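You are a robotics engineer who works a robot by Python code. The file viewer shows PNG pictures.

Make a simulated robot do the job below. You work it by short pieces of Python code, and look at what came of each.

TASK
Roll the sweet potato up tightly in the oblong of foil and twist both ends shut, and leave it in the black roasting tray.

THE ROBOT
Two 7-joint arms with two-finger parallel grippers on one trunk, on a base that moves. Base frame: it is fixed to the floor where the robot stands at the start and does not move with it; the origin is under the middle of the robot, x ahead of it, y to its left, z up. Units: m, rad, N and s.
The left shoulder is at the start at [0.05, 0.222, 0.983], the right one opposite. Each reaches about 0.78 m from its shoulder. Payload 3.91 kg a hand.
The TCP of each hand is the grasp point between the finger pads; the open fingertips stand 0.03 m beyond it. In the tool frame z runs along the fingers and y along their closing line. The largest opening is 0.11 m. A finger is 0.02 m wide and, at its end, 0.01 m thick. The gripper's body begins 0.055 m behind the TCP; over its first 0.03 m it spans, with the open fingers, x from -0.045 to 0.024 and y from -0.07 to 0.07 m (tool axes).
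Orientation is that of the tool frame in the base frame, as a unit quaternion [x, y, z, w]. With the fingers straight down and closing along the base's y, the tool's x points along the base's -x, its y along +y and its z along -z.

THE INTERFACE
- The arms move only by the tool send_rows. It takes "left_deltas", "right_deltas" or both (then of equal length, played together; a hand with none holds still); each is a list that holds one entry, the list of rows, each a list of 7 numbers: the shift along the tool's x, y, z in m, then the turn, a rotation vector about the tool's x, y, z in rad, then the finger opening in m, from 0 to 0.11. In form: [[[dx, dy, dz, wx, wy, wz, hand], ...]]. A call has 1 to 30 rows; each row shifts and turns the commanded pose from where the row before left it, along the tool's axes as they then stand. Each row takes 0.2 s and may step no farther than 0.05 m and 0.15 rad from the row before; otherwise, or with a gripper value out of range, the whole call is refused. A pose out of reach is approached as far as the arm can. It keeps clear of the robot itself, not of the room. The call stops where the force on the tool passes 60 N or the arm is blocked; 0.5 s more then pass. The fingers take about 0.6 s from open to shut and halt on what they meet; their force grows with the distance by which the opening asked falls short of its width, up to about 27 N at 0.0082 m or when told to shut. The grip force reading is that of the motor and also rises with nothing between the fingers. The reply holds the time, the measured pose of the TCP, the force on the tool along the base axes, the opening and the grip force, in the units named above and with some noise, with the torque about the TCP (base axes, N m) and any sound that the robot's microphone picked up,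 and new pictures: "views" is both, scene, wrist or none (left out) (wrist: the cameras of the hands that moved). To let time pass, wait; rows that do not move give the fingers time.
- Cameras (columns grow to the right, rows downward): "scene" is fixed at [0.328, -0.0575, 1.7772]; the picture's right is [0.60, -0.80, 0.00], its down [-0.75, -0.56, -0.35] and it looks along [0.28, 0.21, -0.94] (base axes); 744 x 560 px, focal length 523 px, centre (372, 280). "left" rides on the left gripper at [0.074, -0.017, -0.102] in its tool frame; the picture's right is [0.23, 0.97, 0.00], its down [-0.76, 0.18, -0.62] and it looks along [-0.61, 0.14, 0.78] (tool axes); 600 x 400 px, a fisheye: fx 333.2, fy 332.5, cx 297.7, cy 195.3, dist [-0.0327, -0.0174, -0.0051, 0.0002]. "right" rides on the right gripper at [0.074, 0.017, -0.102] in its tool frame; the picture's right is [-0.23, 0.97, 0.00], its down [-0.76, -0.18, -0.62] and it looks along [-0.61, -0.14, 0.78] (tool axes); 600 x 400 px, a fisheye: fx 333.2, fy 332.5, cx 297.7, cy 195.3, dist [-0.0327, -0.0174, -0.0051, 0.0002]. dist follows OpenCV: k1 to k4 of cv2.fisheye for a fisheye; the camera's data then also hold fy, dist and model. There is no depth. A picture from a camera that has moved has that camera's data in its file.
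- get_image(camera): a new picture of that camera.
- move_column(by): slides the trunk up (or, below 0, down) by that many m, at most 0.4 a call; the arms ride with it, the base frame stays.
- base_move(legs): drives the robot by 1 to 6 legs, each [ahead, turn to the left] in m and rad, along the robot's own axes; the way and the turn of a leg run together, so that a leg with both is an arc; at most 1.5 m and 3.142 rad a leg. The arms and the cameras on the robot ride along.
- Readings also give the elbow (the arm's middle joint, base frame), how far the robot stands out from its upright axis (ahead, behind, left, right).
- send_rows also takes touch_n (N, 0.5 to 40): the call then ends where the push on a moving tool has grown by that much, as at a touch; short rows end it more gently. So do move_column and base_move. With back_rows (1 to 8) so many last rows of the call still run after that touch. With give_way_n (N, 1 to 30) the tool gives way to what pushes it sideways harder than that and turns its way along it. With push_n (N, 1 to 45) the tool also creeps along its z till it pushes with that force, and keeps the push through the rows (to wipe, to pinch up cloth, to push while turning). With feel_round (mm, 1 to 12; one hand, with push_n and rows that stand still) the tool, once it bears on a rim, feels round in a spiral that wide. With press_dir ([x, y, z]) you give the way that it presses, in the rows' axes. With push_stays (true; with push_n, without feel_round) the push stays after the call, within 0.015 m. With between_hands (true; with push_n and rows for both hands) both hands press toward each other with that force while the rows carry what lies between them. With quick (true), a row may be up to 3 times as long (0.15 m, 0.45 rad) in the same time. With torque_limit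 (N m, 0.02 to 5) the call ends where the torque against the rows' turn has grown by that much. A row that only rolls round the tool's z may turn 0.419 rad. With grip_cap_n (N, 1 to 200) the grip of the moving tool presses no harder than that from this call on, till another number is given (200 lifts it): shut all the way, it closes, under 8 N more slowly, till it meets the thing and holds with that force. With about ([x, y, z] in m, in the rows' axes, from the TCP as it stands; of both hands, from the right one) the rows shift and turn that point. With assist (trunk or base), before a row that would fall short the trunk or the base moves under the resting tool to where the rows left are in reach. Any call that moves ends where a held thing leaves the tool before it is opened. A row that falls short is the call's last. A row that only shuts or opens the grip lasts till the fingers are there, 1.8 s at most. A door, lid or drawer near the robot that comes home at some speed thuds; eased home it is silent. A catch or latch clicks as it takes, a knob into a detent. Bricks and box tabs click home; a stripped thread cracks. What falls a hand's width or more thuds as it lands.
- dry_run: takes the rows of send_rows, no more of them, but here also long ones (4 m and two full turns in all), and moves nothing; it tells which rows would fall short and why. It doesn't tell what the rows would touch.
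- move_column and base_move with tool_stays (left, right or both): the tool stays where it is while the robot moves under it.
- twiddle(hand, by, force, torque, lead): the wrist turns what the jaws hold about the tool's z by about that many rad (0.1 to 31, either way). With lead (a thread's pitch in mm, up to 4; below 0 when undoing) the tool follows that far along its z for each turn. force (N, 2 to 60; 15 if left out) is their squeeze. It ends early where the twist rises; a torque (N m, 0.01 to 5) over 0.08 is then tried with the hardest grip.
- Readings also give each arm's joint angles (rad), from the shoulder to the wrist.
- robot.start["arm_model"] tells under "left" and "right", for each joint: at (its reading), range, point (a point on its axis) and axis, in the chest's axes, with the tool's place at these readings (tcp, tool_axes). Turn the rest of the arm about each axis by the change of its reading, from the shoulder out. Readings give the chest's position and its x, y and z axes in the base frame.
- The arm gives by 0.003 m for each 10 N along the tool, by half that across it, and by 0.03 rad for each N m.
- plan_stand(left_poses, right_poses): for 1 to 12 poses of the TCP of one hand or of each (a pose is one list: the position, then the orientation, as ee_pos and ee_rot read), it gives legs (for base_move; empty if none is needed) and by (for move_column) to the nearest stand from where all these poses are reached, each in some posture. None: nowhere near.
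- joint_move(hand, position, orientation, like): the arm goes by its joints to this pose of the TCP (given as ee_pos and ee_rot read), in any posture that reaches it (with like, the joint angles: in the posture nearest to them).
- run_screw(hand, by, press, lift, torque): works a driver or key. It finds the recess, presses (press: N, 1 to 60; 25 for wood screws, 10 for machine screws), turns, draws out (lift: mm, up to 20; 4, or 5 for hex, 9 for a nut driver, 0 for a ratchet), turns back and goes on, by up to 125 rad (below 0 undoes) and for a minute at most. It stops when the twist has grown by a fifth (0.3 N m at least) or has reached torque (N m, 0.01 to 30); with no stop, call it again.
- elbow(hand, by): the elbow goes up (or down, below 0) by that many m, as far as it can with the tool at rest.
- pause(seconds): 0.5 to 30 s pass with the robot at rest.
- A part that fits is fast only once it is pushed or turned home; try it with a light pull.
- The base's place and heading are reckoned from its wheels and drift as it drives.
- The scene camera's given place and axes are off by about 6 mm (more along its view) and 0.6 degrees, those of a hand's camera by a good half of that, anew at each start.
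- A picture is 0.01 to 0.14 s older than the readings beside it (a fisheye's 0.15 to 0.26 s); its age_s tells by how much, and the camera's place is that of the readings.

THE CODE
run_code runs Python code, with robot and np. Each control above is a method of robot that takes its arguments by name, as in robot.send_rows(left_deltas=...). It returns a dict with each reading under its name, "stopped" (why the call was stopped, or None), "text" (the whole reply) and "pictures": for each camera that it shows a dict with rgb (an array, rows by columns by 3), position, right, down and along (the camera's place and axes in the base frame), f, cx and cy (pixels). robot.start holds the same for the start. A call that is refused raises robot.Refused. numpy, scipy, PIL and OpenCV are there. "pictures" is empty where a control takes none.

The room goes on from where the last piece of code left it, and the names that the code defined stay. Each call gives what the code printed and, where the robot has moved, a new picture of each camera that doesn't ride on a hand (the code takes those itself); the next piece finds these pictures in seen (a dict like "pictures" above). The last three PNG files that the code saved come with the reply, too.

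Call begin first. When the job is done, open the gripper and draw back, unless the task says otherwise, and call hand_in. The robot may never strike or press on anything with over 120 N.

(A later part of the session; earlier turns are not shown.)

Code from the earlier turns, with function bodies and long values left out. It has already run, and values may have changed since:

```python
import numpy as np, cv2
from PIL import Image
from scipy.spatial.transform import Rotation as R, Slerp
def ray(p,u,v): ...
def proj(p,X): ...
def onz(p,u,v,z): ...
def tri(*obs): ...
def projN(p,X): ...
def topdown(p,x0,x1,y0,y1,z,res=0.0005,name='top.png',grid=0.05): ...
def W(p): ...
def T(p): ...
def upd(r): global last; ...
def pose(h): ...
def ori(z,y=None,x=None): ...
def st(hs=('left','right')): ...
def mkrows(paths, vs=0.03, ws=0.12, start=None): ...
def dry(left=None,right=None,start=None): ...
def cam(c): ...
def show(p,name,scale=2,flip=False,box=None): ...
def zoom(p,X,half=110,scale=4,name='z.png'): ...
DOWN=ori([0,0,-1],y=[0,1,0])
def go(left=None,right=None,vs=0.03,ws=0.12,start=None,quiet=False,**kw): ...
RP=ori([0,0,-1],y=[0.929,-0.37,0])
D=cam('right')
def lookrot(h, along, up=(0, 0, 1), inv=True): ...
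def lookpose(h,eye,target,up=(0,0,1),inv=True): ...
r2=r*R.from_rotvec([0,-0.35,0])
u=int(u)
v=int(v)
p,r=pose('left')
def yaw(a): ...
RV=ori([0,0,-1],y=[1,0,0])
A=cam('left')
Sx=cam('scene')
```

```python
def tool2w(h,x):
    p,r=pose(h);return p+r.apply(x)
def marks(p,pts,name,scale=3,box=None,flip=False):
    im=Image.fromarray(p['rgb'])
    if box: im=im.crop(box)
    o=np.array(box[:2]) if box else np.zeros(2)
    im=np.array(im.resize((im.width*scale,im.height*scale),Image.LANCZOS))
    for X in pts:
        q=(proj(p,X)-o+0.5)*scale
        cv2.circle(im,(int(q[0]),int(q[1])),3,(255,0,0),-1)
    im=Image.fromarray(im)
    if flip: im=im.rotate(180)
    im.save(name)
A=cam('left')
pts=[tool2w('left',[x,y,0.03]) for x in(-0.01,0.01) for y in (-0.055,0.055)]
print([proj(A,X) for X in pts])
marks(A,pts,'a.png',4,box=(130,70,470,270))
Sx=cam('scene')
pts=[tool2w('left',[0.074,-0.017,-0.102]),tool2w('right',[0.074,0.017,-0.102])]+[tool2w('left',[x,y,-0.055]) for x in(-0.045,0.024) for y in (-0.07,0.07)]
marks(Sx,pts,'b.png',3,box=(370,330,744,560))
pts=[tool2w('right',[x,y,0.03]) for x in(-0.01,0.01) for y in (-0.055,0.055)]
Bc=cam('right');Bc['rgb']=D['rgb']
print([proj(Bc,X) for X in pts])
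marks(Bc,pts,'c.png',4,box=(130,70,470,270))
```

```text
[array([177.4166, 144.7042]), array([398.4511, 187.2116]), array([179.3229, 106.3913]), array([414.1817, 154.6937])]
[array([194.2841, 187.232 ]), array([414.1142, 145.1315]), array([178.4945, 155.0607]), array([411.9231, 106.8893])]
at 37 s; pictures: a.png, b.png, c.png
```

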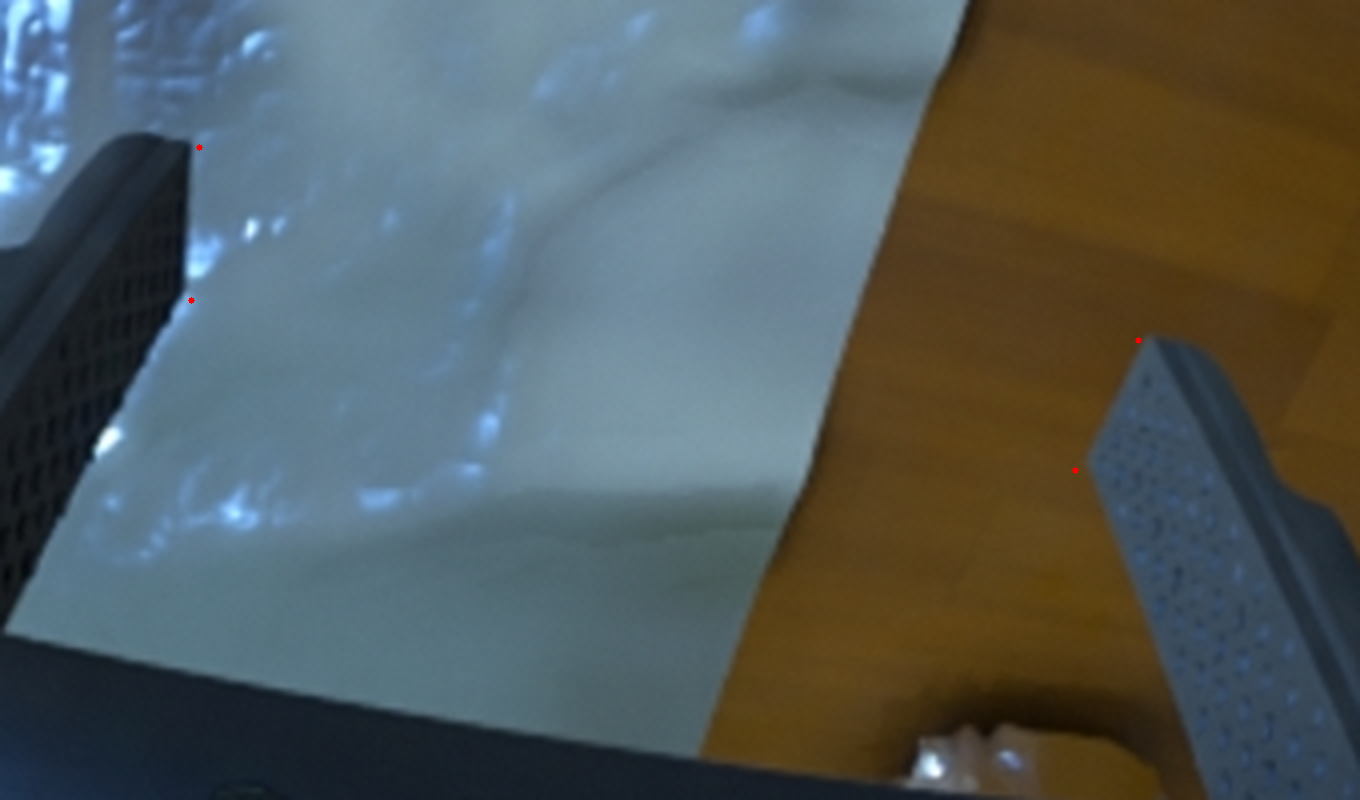

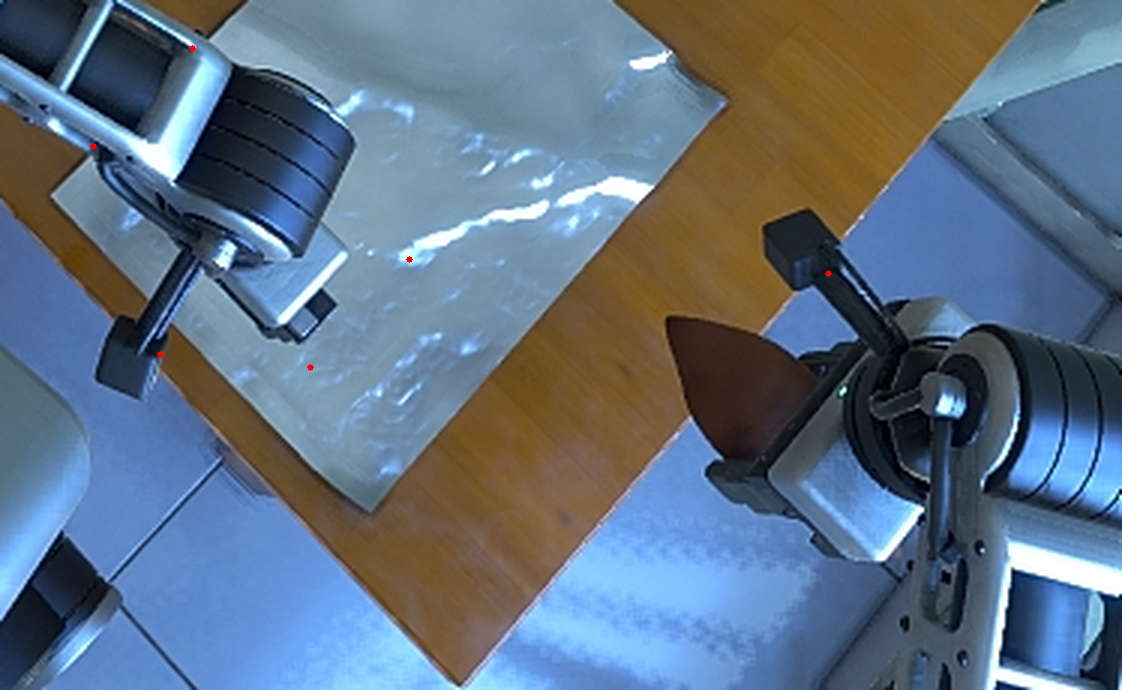

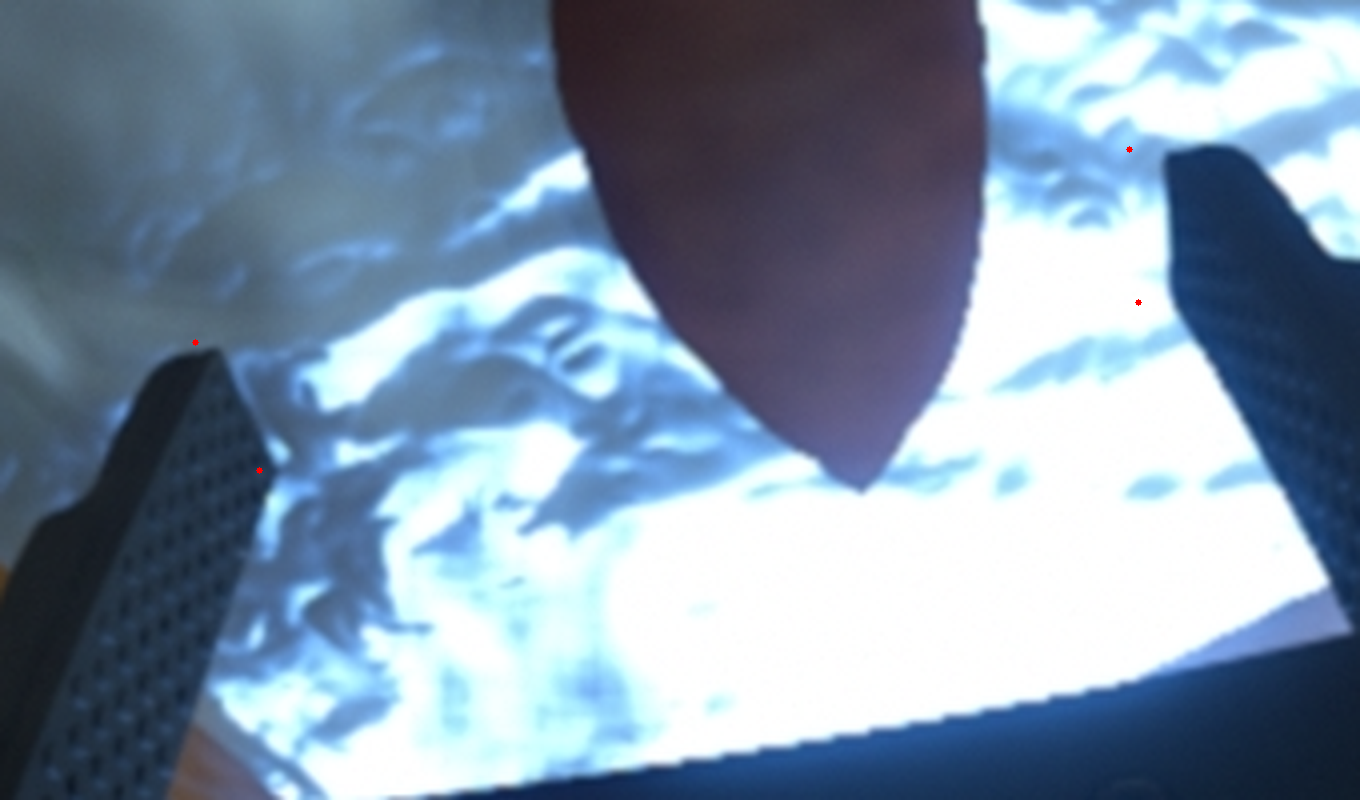

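```python
def cam(c):
    r=robot.get_image(camera=c);p=dict(r['pictures'][c])
    for k in ('position','right','down','along'): p[k]=T(p[k])
    if c=='scene': p['position']=p['position']+[0.005,-0.012,0]
    if c=='left': p['position']=p['position']+0.003*p['along']+0.0003*p['down']
    if c=='right': p['position']=p['position']+0.003*p['along']-0.0028*p['right']-0.0008*p['down']
    return p
go(right=([0.60,-0.33,1.0],RV,0.0))
go(left=[([0.62,-0.04,0.85],DOWN,0.09),([0.62,-0.04,0.795],DOWN,0.09)])
r=go(left=([0.62,-0.04,0.772],DOWN,0.09),vs=0.001,touch_n=2.5)
r=upd(robot.pause(seconds=0.6));st(['left'])
A=cam('left');show(A,'a.png',2,flip=True)
```

```text
right t=37.9 p [ 0.6003 -0.3297  0.9982] z [-0.  0. -1.] y [ 1. -0. -0.] F [-0.4  0.7 -1.2] M [-0.05  0.04 -0.03] gap 0.064 gf 15.8 q [ 2.16  0.84 -1.81  1.3  -1.25  1.87 -1.11]
left t=40.2 p [ 0.6188 -0.0393  0.7951] z [-0.    0.01 -1.  ] y [0.   1.   0.01] F [ 0.7  0.1 -0.5] M [-0.02 -0.01 -0.03] gap 0.0899 gf 0.0 q [ 1.88 -0.08 -2.12  1.09 -1.    1.26 -2.15]
["stopped in row 15 (left hand): the force on the tool changed by as much as was asked; the commanded pose now lies on the row's line, as far along as the tool got"]
STOPPED
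left t=43.7 p [ 0.6212 -0.0405  0.7805] z [-0.    0.01 -1.  ] y [0.   1.   0.01] F [-0.   0.1  1.8] M [-0.03 -0.01  0.02] gap 0.0899 gf 0.0 q [ 1.85 -0.09 -2.12  1.07 -1.02  1.24 -2.16]
left t=44.3 p [ 0.6212 -0.0405  0.7805] z [-0.    0.01 -1.  ] y [0.   1.   0.01] F [-0.4 -0.1  1. ] M [-0.01 -0.    0.  ] gap 0.0899 gf 0.1 q [ 1.85 -0.09 -2.12  1.07 -1.02  1.24 -2.16]
at 44 s; pictures: scene, a.png
```

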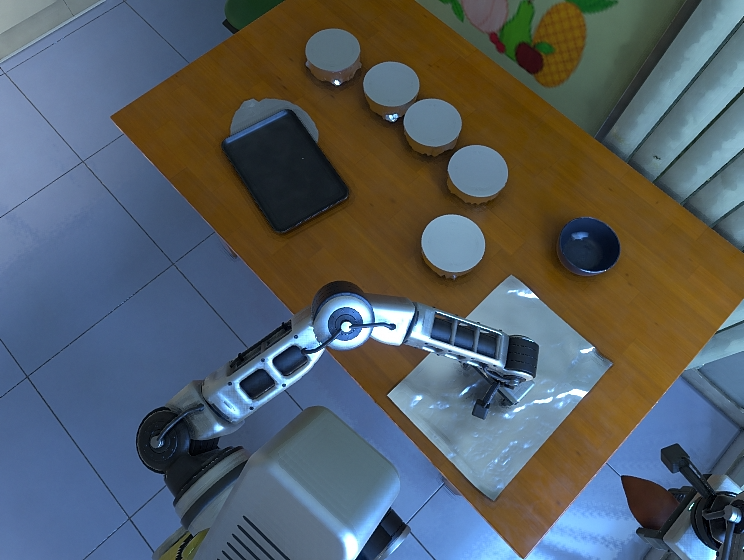

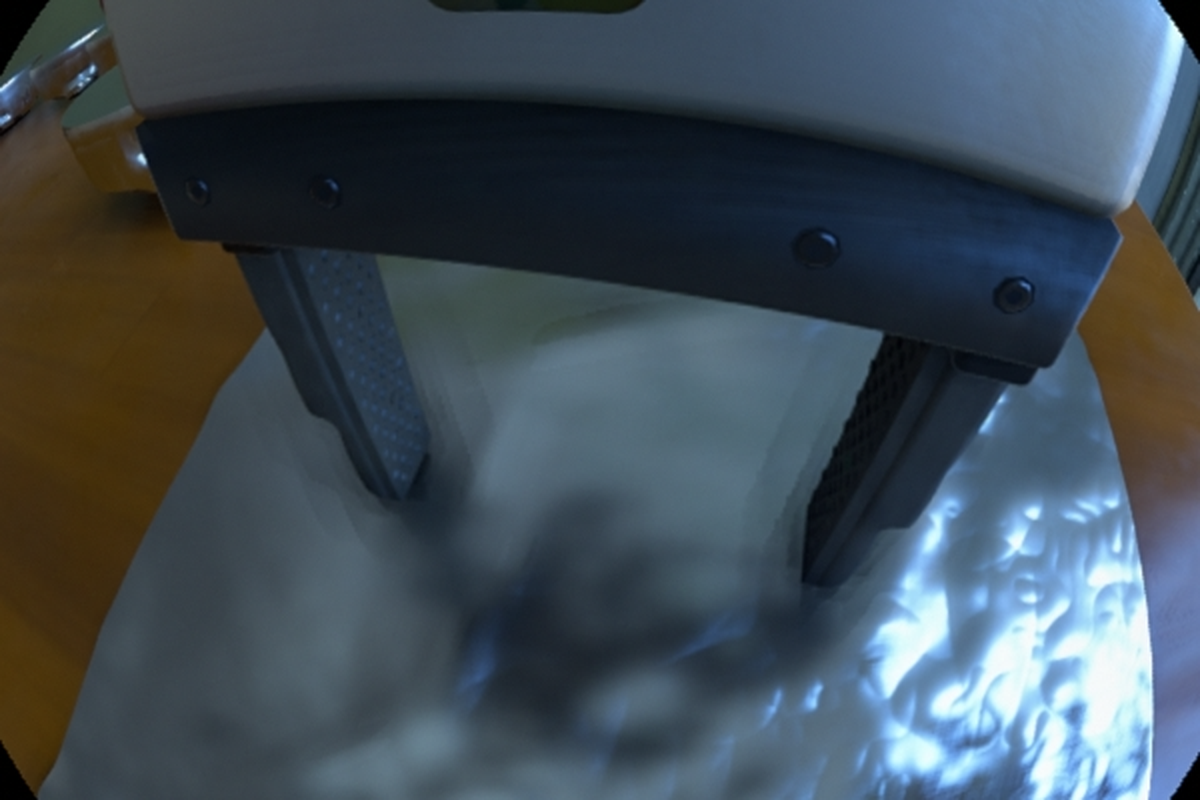

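```python
go(left=([0.59,-0.05,0.7805],yaw(30)*DOWN,0.09),vs=0.005,ws=0.06,push_n=3)
Sx=cam('scene');topdown(Sx,0.33,0.90,-0.33,0.30,0.75,res=0.0006,name='b.png')
A=cam('left');show(A,'a.png',1.5,flip=True)
```

```text
left t=46.4 p [ 0.5901 -0.0492  0.7822] z [ 0.  0. -1.] y [-0.5   0.86 -0.  ] F [0.5 0.1 1.1] M [0.05 0.07 0.  ] gap 0.0899 gf 0.1 q [ 1.93 -0.09 -2.17  1.23 -0.97  1.15 -1.54]
at 47 s; pictures: scene, b.png, a.png
```

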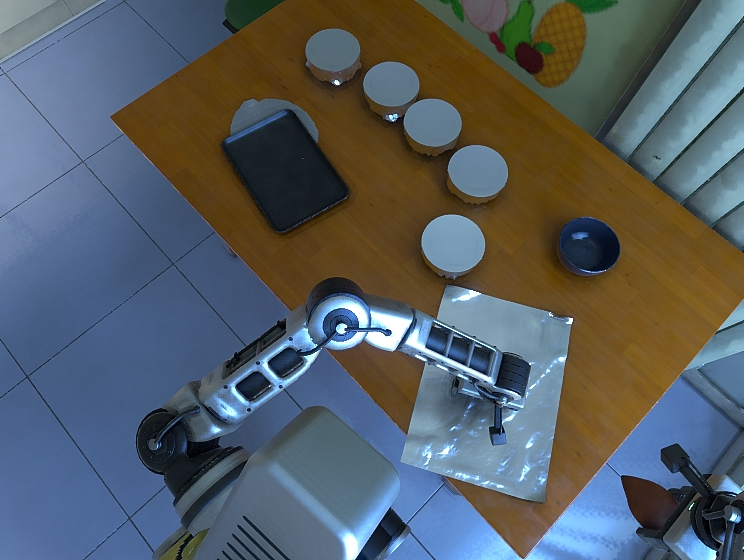

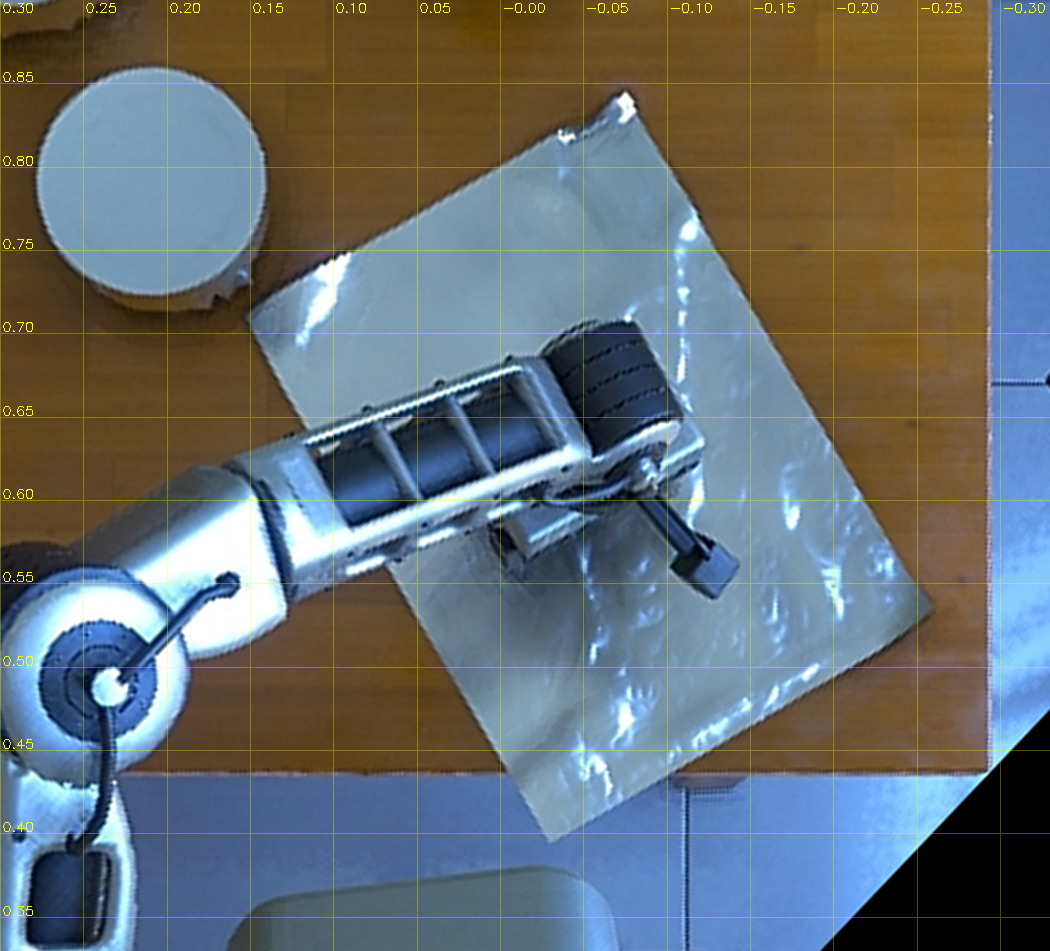

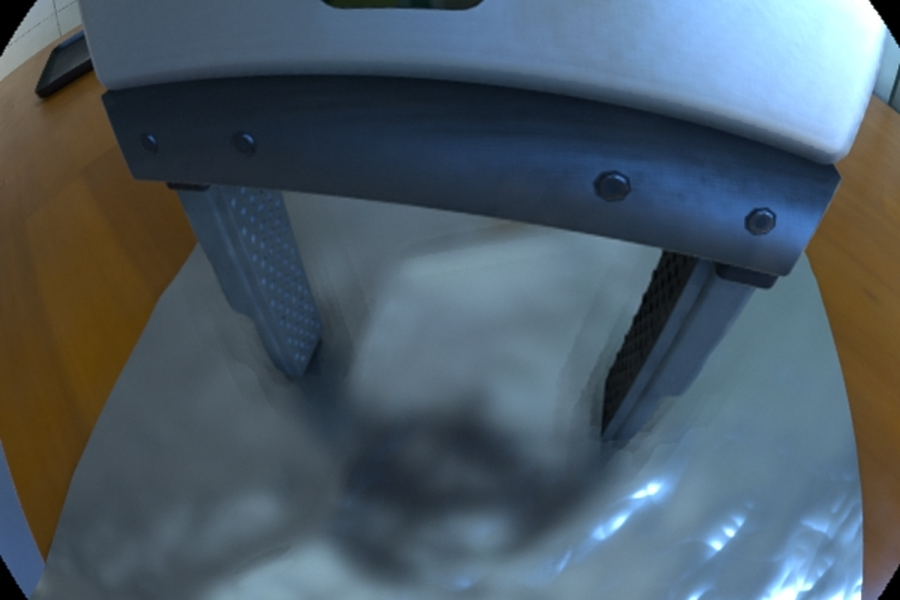

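```python
go(left=[([0.565,-0.05,0.781],yaw(55)*DOWN,0.09),([0.54,-0.048,0.781],yaw(90)*DOWN,0.09),([0.519,-0.048,0.781],yaw(90)*DOWN,0.09)],vs=0.005,ws=0.06,push_n=3)
Sx=cam('scene');topdown(Sx,0.33,0.90,-0.33,0.30,0.75,res=0.0006,name='b.png')
A=cam('left');show(A,'a.png',1.5,flip=True)
```

```text
left t=51.7 p [ 0.5185 -0.0486  0.7812] z [ 0. -0. -1.] y [-1.  0. -0.] F [-0.2 -0.4  3.5] M [-0.01  0.05 -0.01] gap 0.0898 gf 0.1 q [ 2.14 -0.12 -2.28  1.57 -0.84  0.93 -0.35]
at 52 s; pictures: scene, b.png, a.png
```

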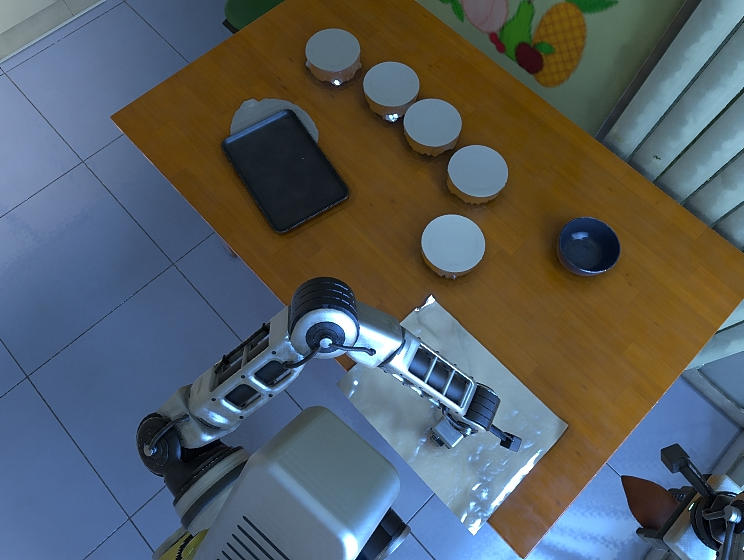

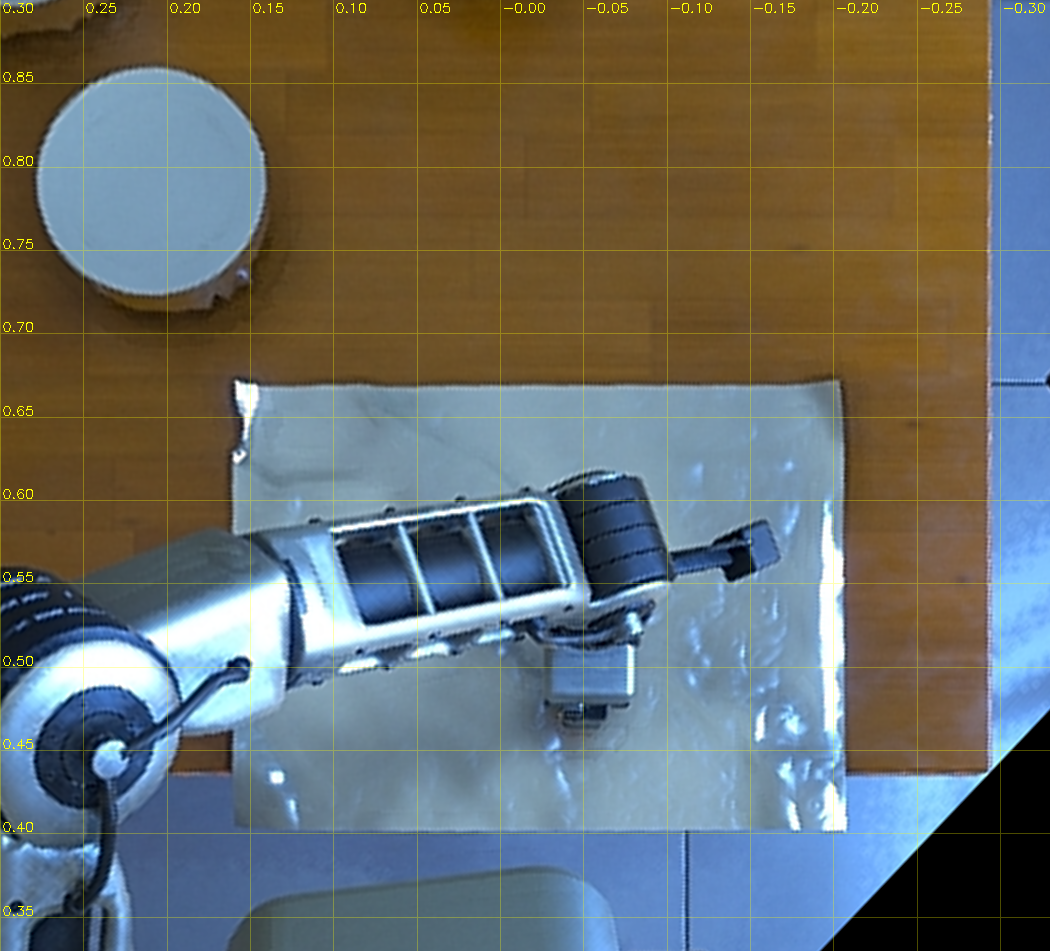

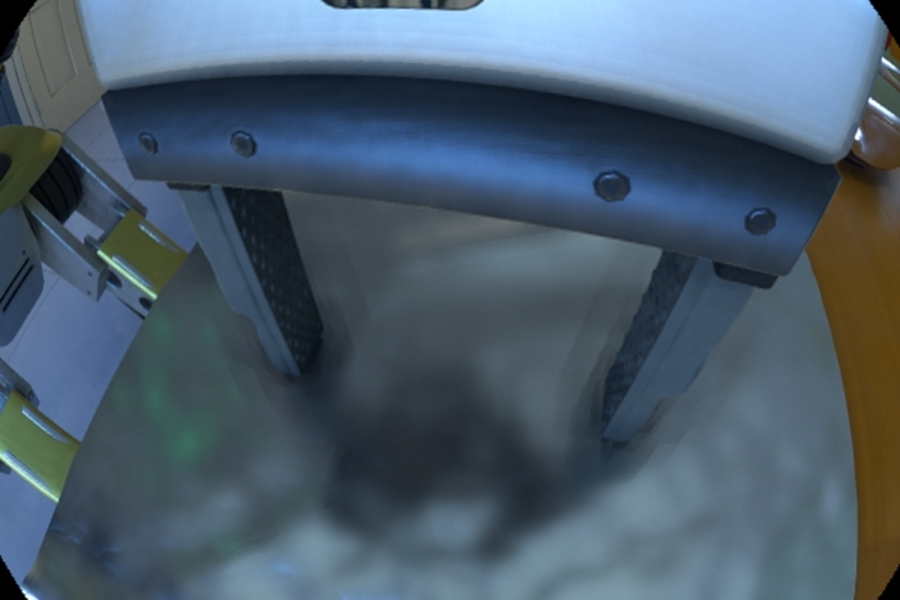

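```python
go(left=([0.519,-0.048,0.81],yaw(90)*DOWN,0.09),vs=0.005)
A=cam('left');show(A,'a.png',1.5,flip=True)
Sx=cam('scene');topdown(Sx,0.33,0.90,-0.33,0.30,0.75,res=0.0006,name='b.png')
```

```text
left t=53.2 p [ 0.5194 -0.0464  0.8094] z [-0. -0. -1.] y [-1.  0.  0.] F [ 0.7  0.1 -0.1] M [-0.01 -0.    0.03] gap 0.0899 gf 0.0 q [ 2.19 -0.08 -2.24  1.57 -0.81  0.99 -0.37]
at 53 s; pictures: scene, a.png, b.png
```

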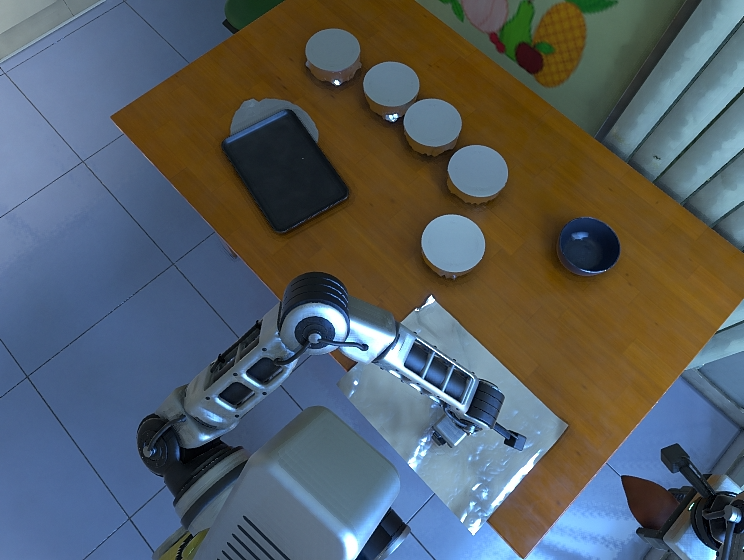

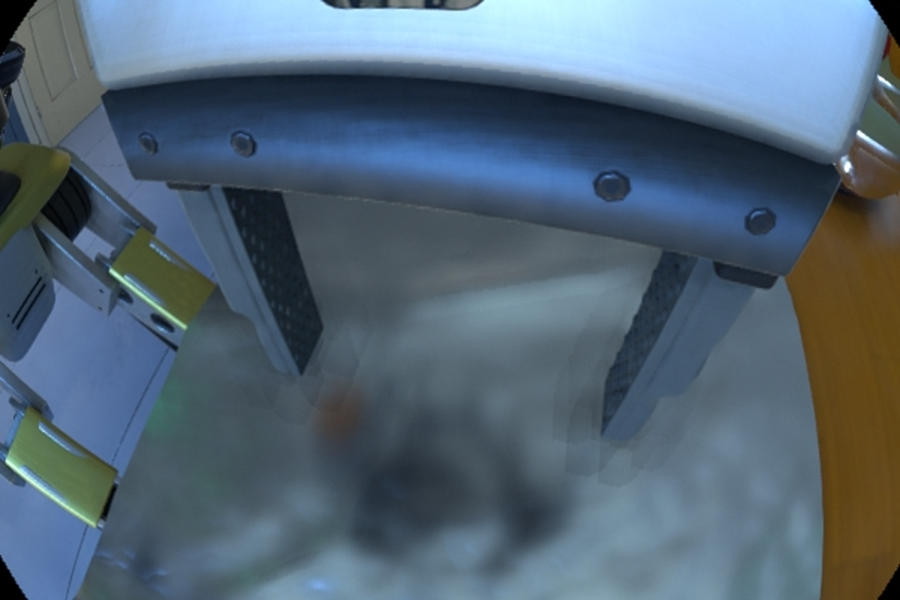

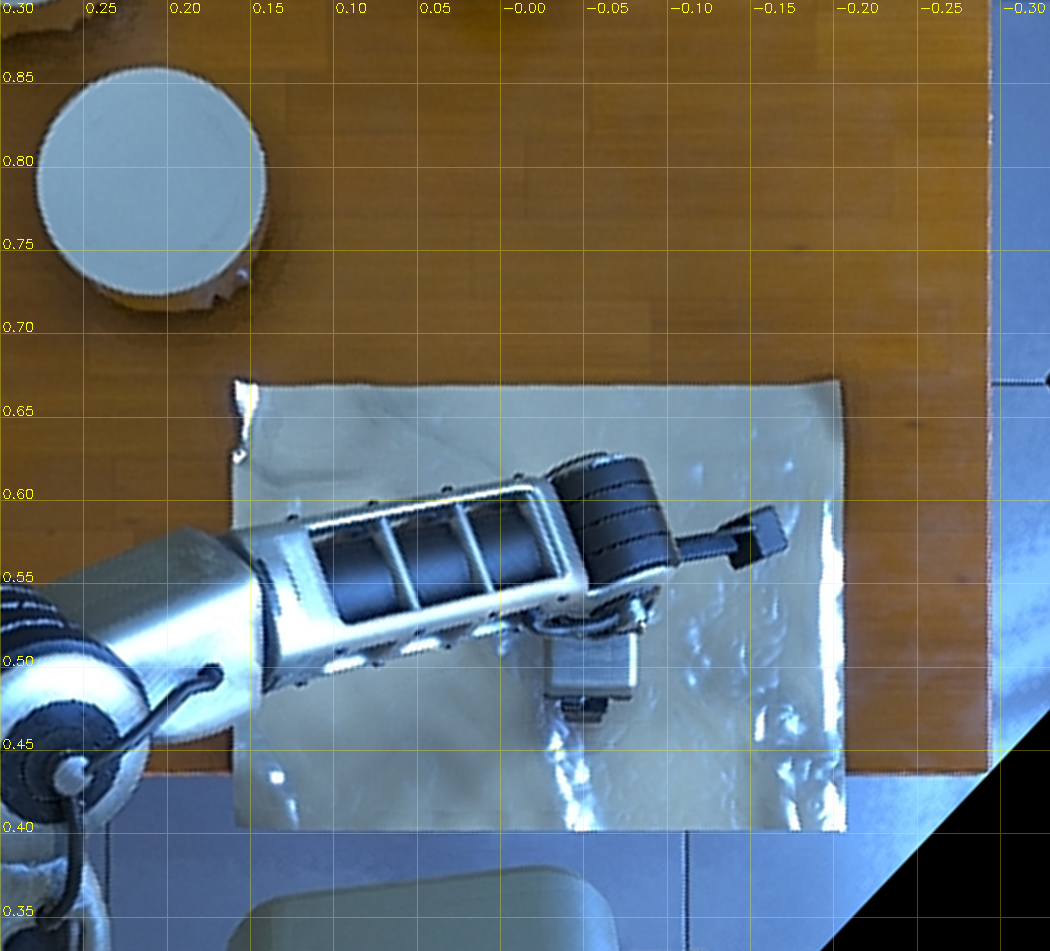

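```python
go(left=[([0.519,-0.03,0.88],yaw(90)*DOWN,0.11),([0.44,0.16,0.93],yaw(10)*DOWN,0.11)])
go(right=([0.635,-0.06,0.93],RV,0.0))
p,r=lookpose('left',[0.40,0.10,0.93],[0.635,-0.06,0.96])
print(p,r.as_matrix())
dry(left=(p,r,0.11))
```

```text
left t=56.7 p [0.4402 0.1585 0.9292] z [ 0. -0. -1.] y [-0.17  0.99 -0.  ] F [ 0.4 -1.  -0.5] M [ 0.01 -0.02 -0.01] gap 0.1099 gf 0.1 q [ 2.43  0.79 -2.01  2.17 -0.98  1.44 -1.77]
right t=59.1 p [ 0.635  -0.0606  0.9294] z [-0.  0. -1.] y [ 1. -0. -0.] F [ 0.1 -0.7 -3.1] M [ 0.03 -0.04  0.04] gap 0.064 gf 16.2 q [ 1.97  0.23 -1.78  1.15 -1.17  1.63 -0.68]
[0.5047 0.0285 0.9392] [[-0.3052  0.6486  0.6973]
 [ 0.4825  0.7366 -0.474 ]
 [-0.821   0.1918 -0.5377]]
every row is in reach
at 59 s; pictures: scene
```

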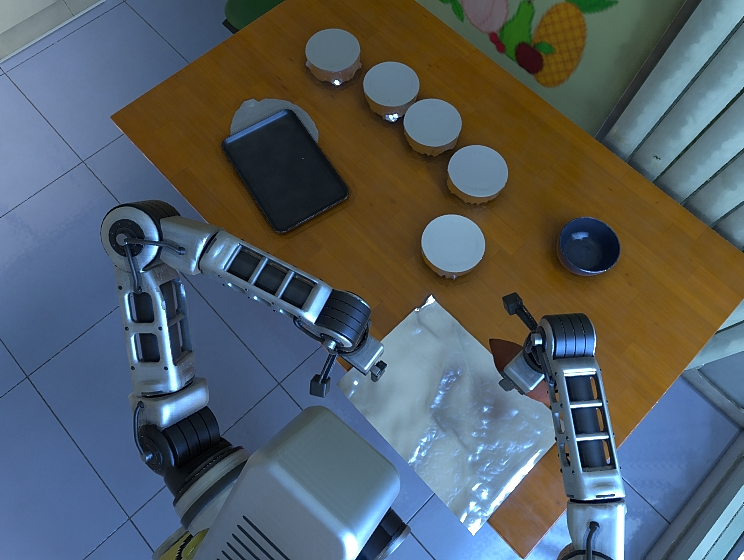

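```python
go(left=(p,r,0.11))
A=cam('left')
def rect(p,o,a,b,ra,rb,res=0.0003,name='r.png',grid=0.02):
    # plane through o; picture right = a, up = b
    a=np.array(a,float);b=np.array(b,float)
    s=np.arange(ra[0],ra[1],res);t=np.arange(rb[1],rb[0],-res);S,Tt=np.meshgrid(s,t)
    P=np.array(o)+S[...,None]*a+Tt[...,None]*b
    u,v=projN(p,P);im=np.ascontiguousarray(cv2.remap(p['rgb'],u.astype(np.float32),v.astype(np.float32),cv2.INTER_CUBIC))
    im=(255*(im/255.)**0.7).astype(np.uint8)
    if grid:
        ov=im.copy()
        for g in np.arange(np.ceil(ra[0]/grid)*grid,ra[1],grid):
            c=int(round((g-ra[0])/res));cv2.line(ov,(c,0),(c,im.shape[0]),(255,255,0),1)
            for m in (im,ov): cv2.putText(m,'%.2f'%g,(c+2,12),0,0.4,(255,255,0),1)
        for g in np.arange(np.ceil(rb[0]/grid)*grid,rb[1],grid):
            c=int(round((rb[1]-g)/res));cv2.line(ov,(0,c),(im.shape[1],c),(255,255,0),1)
            for m in (im,ov): cv2.putText(m,'%.2f'%g,(2,c-2),0,0.4,(255,255,0),1)
        im=cv2.addWeighted(im,0.75,ov,0.25,0)
    Image.fromarray(im).save(name)
show(A,'a.png',2,flip=True)
rect(A,pose('right')[0],[0,-1,0],[0,0,1],(-0.11,0.11),(-0.08,0.06),res=0.0002,name='b.png')
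```

```text
left t=62.1 p [0.5045 0.0293 0.941 ] z [ 0.7  -0.47 -0.54] y [0.65 0.74 0.19] F [-0.9  0.1 -0.1] M [-0.04  0.   -0.02] gap 0.1099 gf 0.0 q [ 2.27  0.67 -1.98  2.46 -2.29  0.91 -1.77]
at 62 s; pictures: scene, a.png, b.png
```

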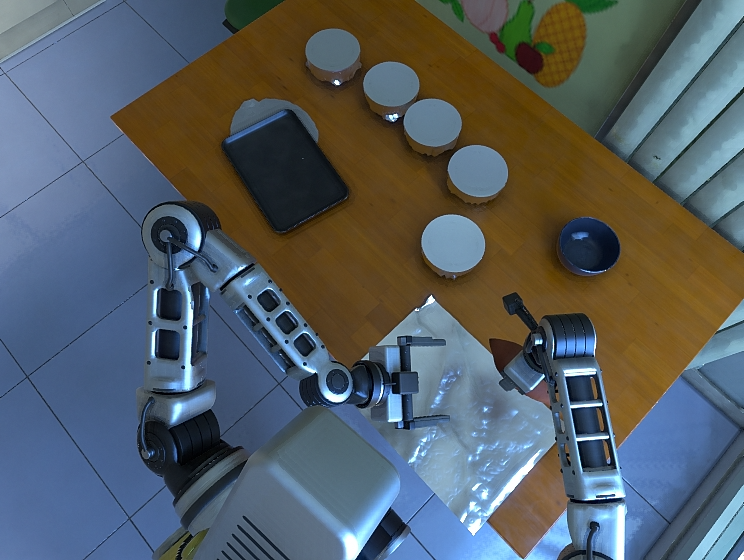

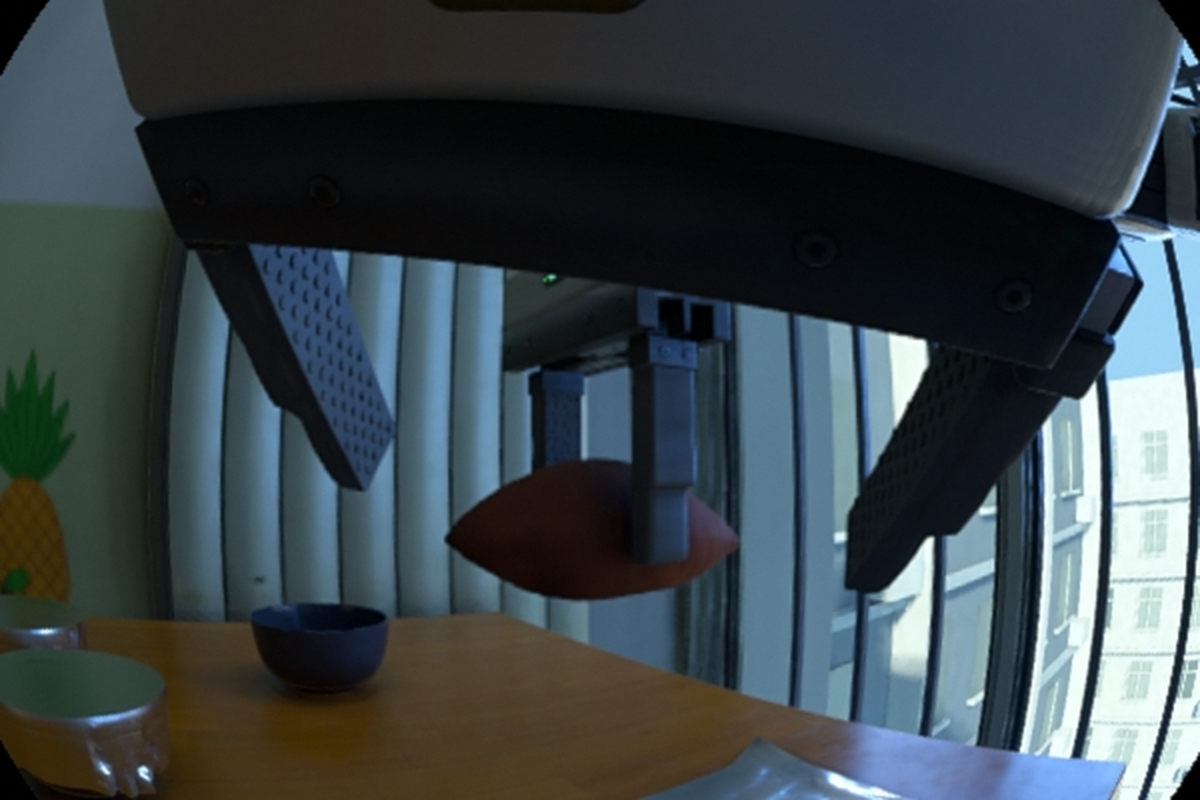

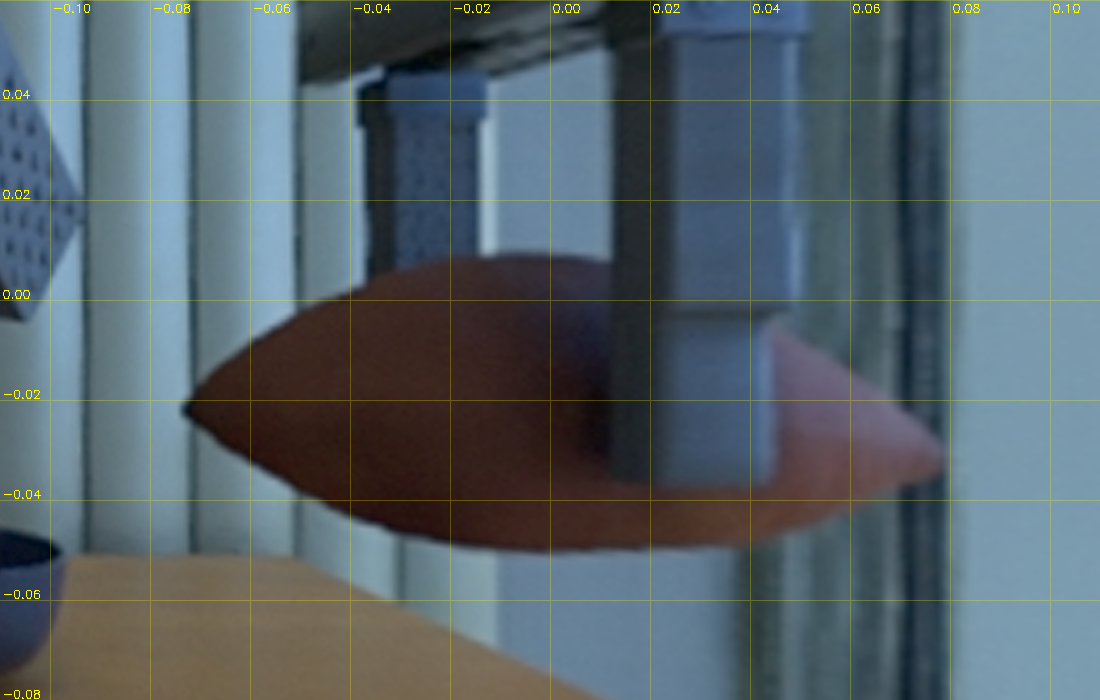

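```python
go(left=([0.44,0.20,0.93],yaw(10)*DOWN,0.11))
go(right=[([0.557,-0.022,0.86],RV,0.0),([0.557,-0.022,0.81],RV,0.0)],vs=0.015)
go(right=([0.557,-0.022,0.794],RV,0.0),vs=0.001,touch_n=2.0)
go(right=(None,None,0.09,3))
go(right=([0.557,-0.022,0.87],RV,0.09),vs=0.015)
B=cam('right');show(B,'a.png',1.5)
topdown(B,0.38,0.72,-0.25,0.10,0.778,res=0.0004,name='b.png',grid=0.02)
```

```text
left t=65.0 p [0.4392 0.1997 0.9298] z [-0.01 -0.01 -1.  ] y [-0.18  0.98 -0.  ] F [-0.5 -0.3 -0.4] M [-0.01  0.01 -0.01] gap 0.1099 gf 0.0 q [ 2.49  0.93 -2.09  2.19 -1.    1.5  -1.86]
right t=67.8 p [ 0.5557 -0.0211  0.8084] z [ 0. -0. -1.] y [ 1. -0.  0.] F [ 0.6  0.2 -1.5] M [0.03 0.02 0.02] gap 0.064 gf 15.9 q [ 1.85  0.26 -1.87  1.6  -1.3   1.35 -0.31]
["stopped in row 13 (right hand): the force on the tool changed by as much as was asked; the commanded pose now lies on the row's line, as far along as the tool got"]
STOPPED
right t=70.9 p [ 0.5581 -0.0224  0.7981] z [ 0. -0. -1.] y [ 1. -0.  0.] F [ 0.7  0.3 -2. ] M [-0.02 -0.    0.02] gap 0.064 gf 15.4 q [ 1.83  0.26 -1.88  1.59 -1.32  1.33 -0.31]
right t=71.9 p [ 0.5584 -0.0224  0.7985] z [-0. -0. -1.] y [ 1. -0. -0.] F [ 0.4  0.8 -0.9] M [0.01 0.   0.01] gap 0.0902 gf 0.2 q [ 1.83  0.26 -1.88  1.59 -1.32  1.33 -0.32]
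right t=73.4 p [ 0.5566 -0.0223  0.8711] z [-0.  0. -1.] y [ 1. -0. -0.] F [ 0.5 -0.4  0.5] M [0.01 0.01 0.01] gap 0.0902 gf 0.2 q [ 1.93  0.28 -1.79  1.55 -1.22  1.47 -0.35]
at 73 s; pictures: scene, a.png, b.png
```

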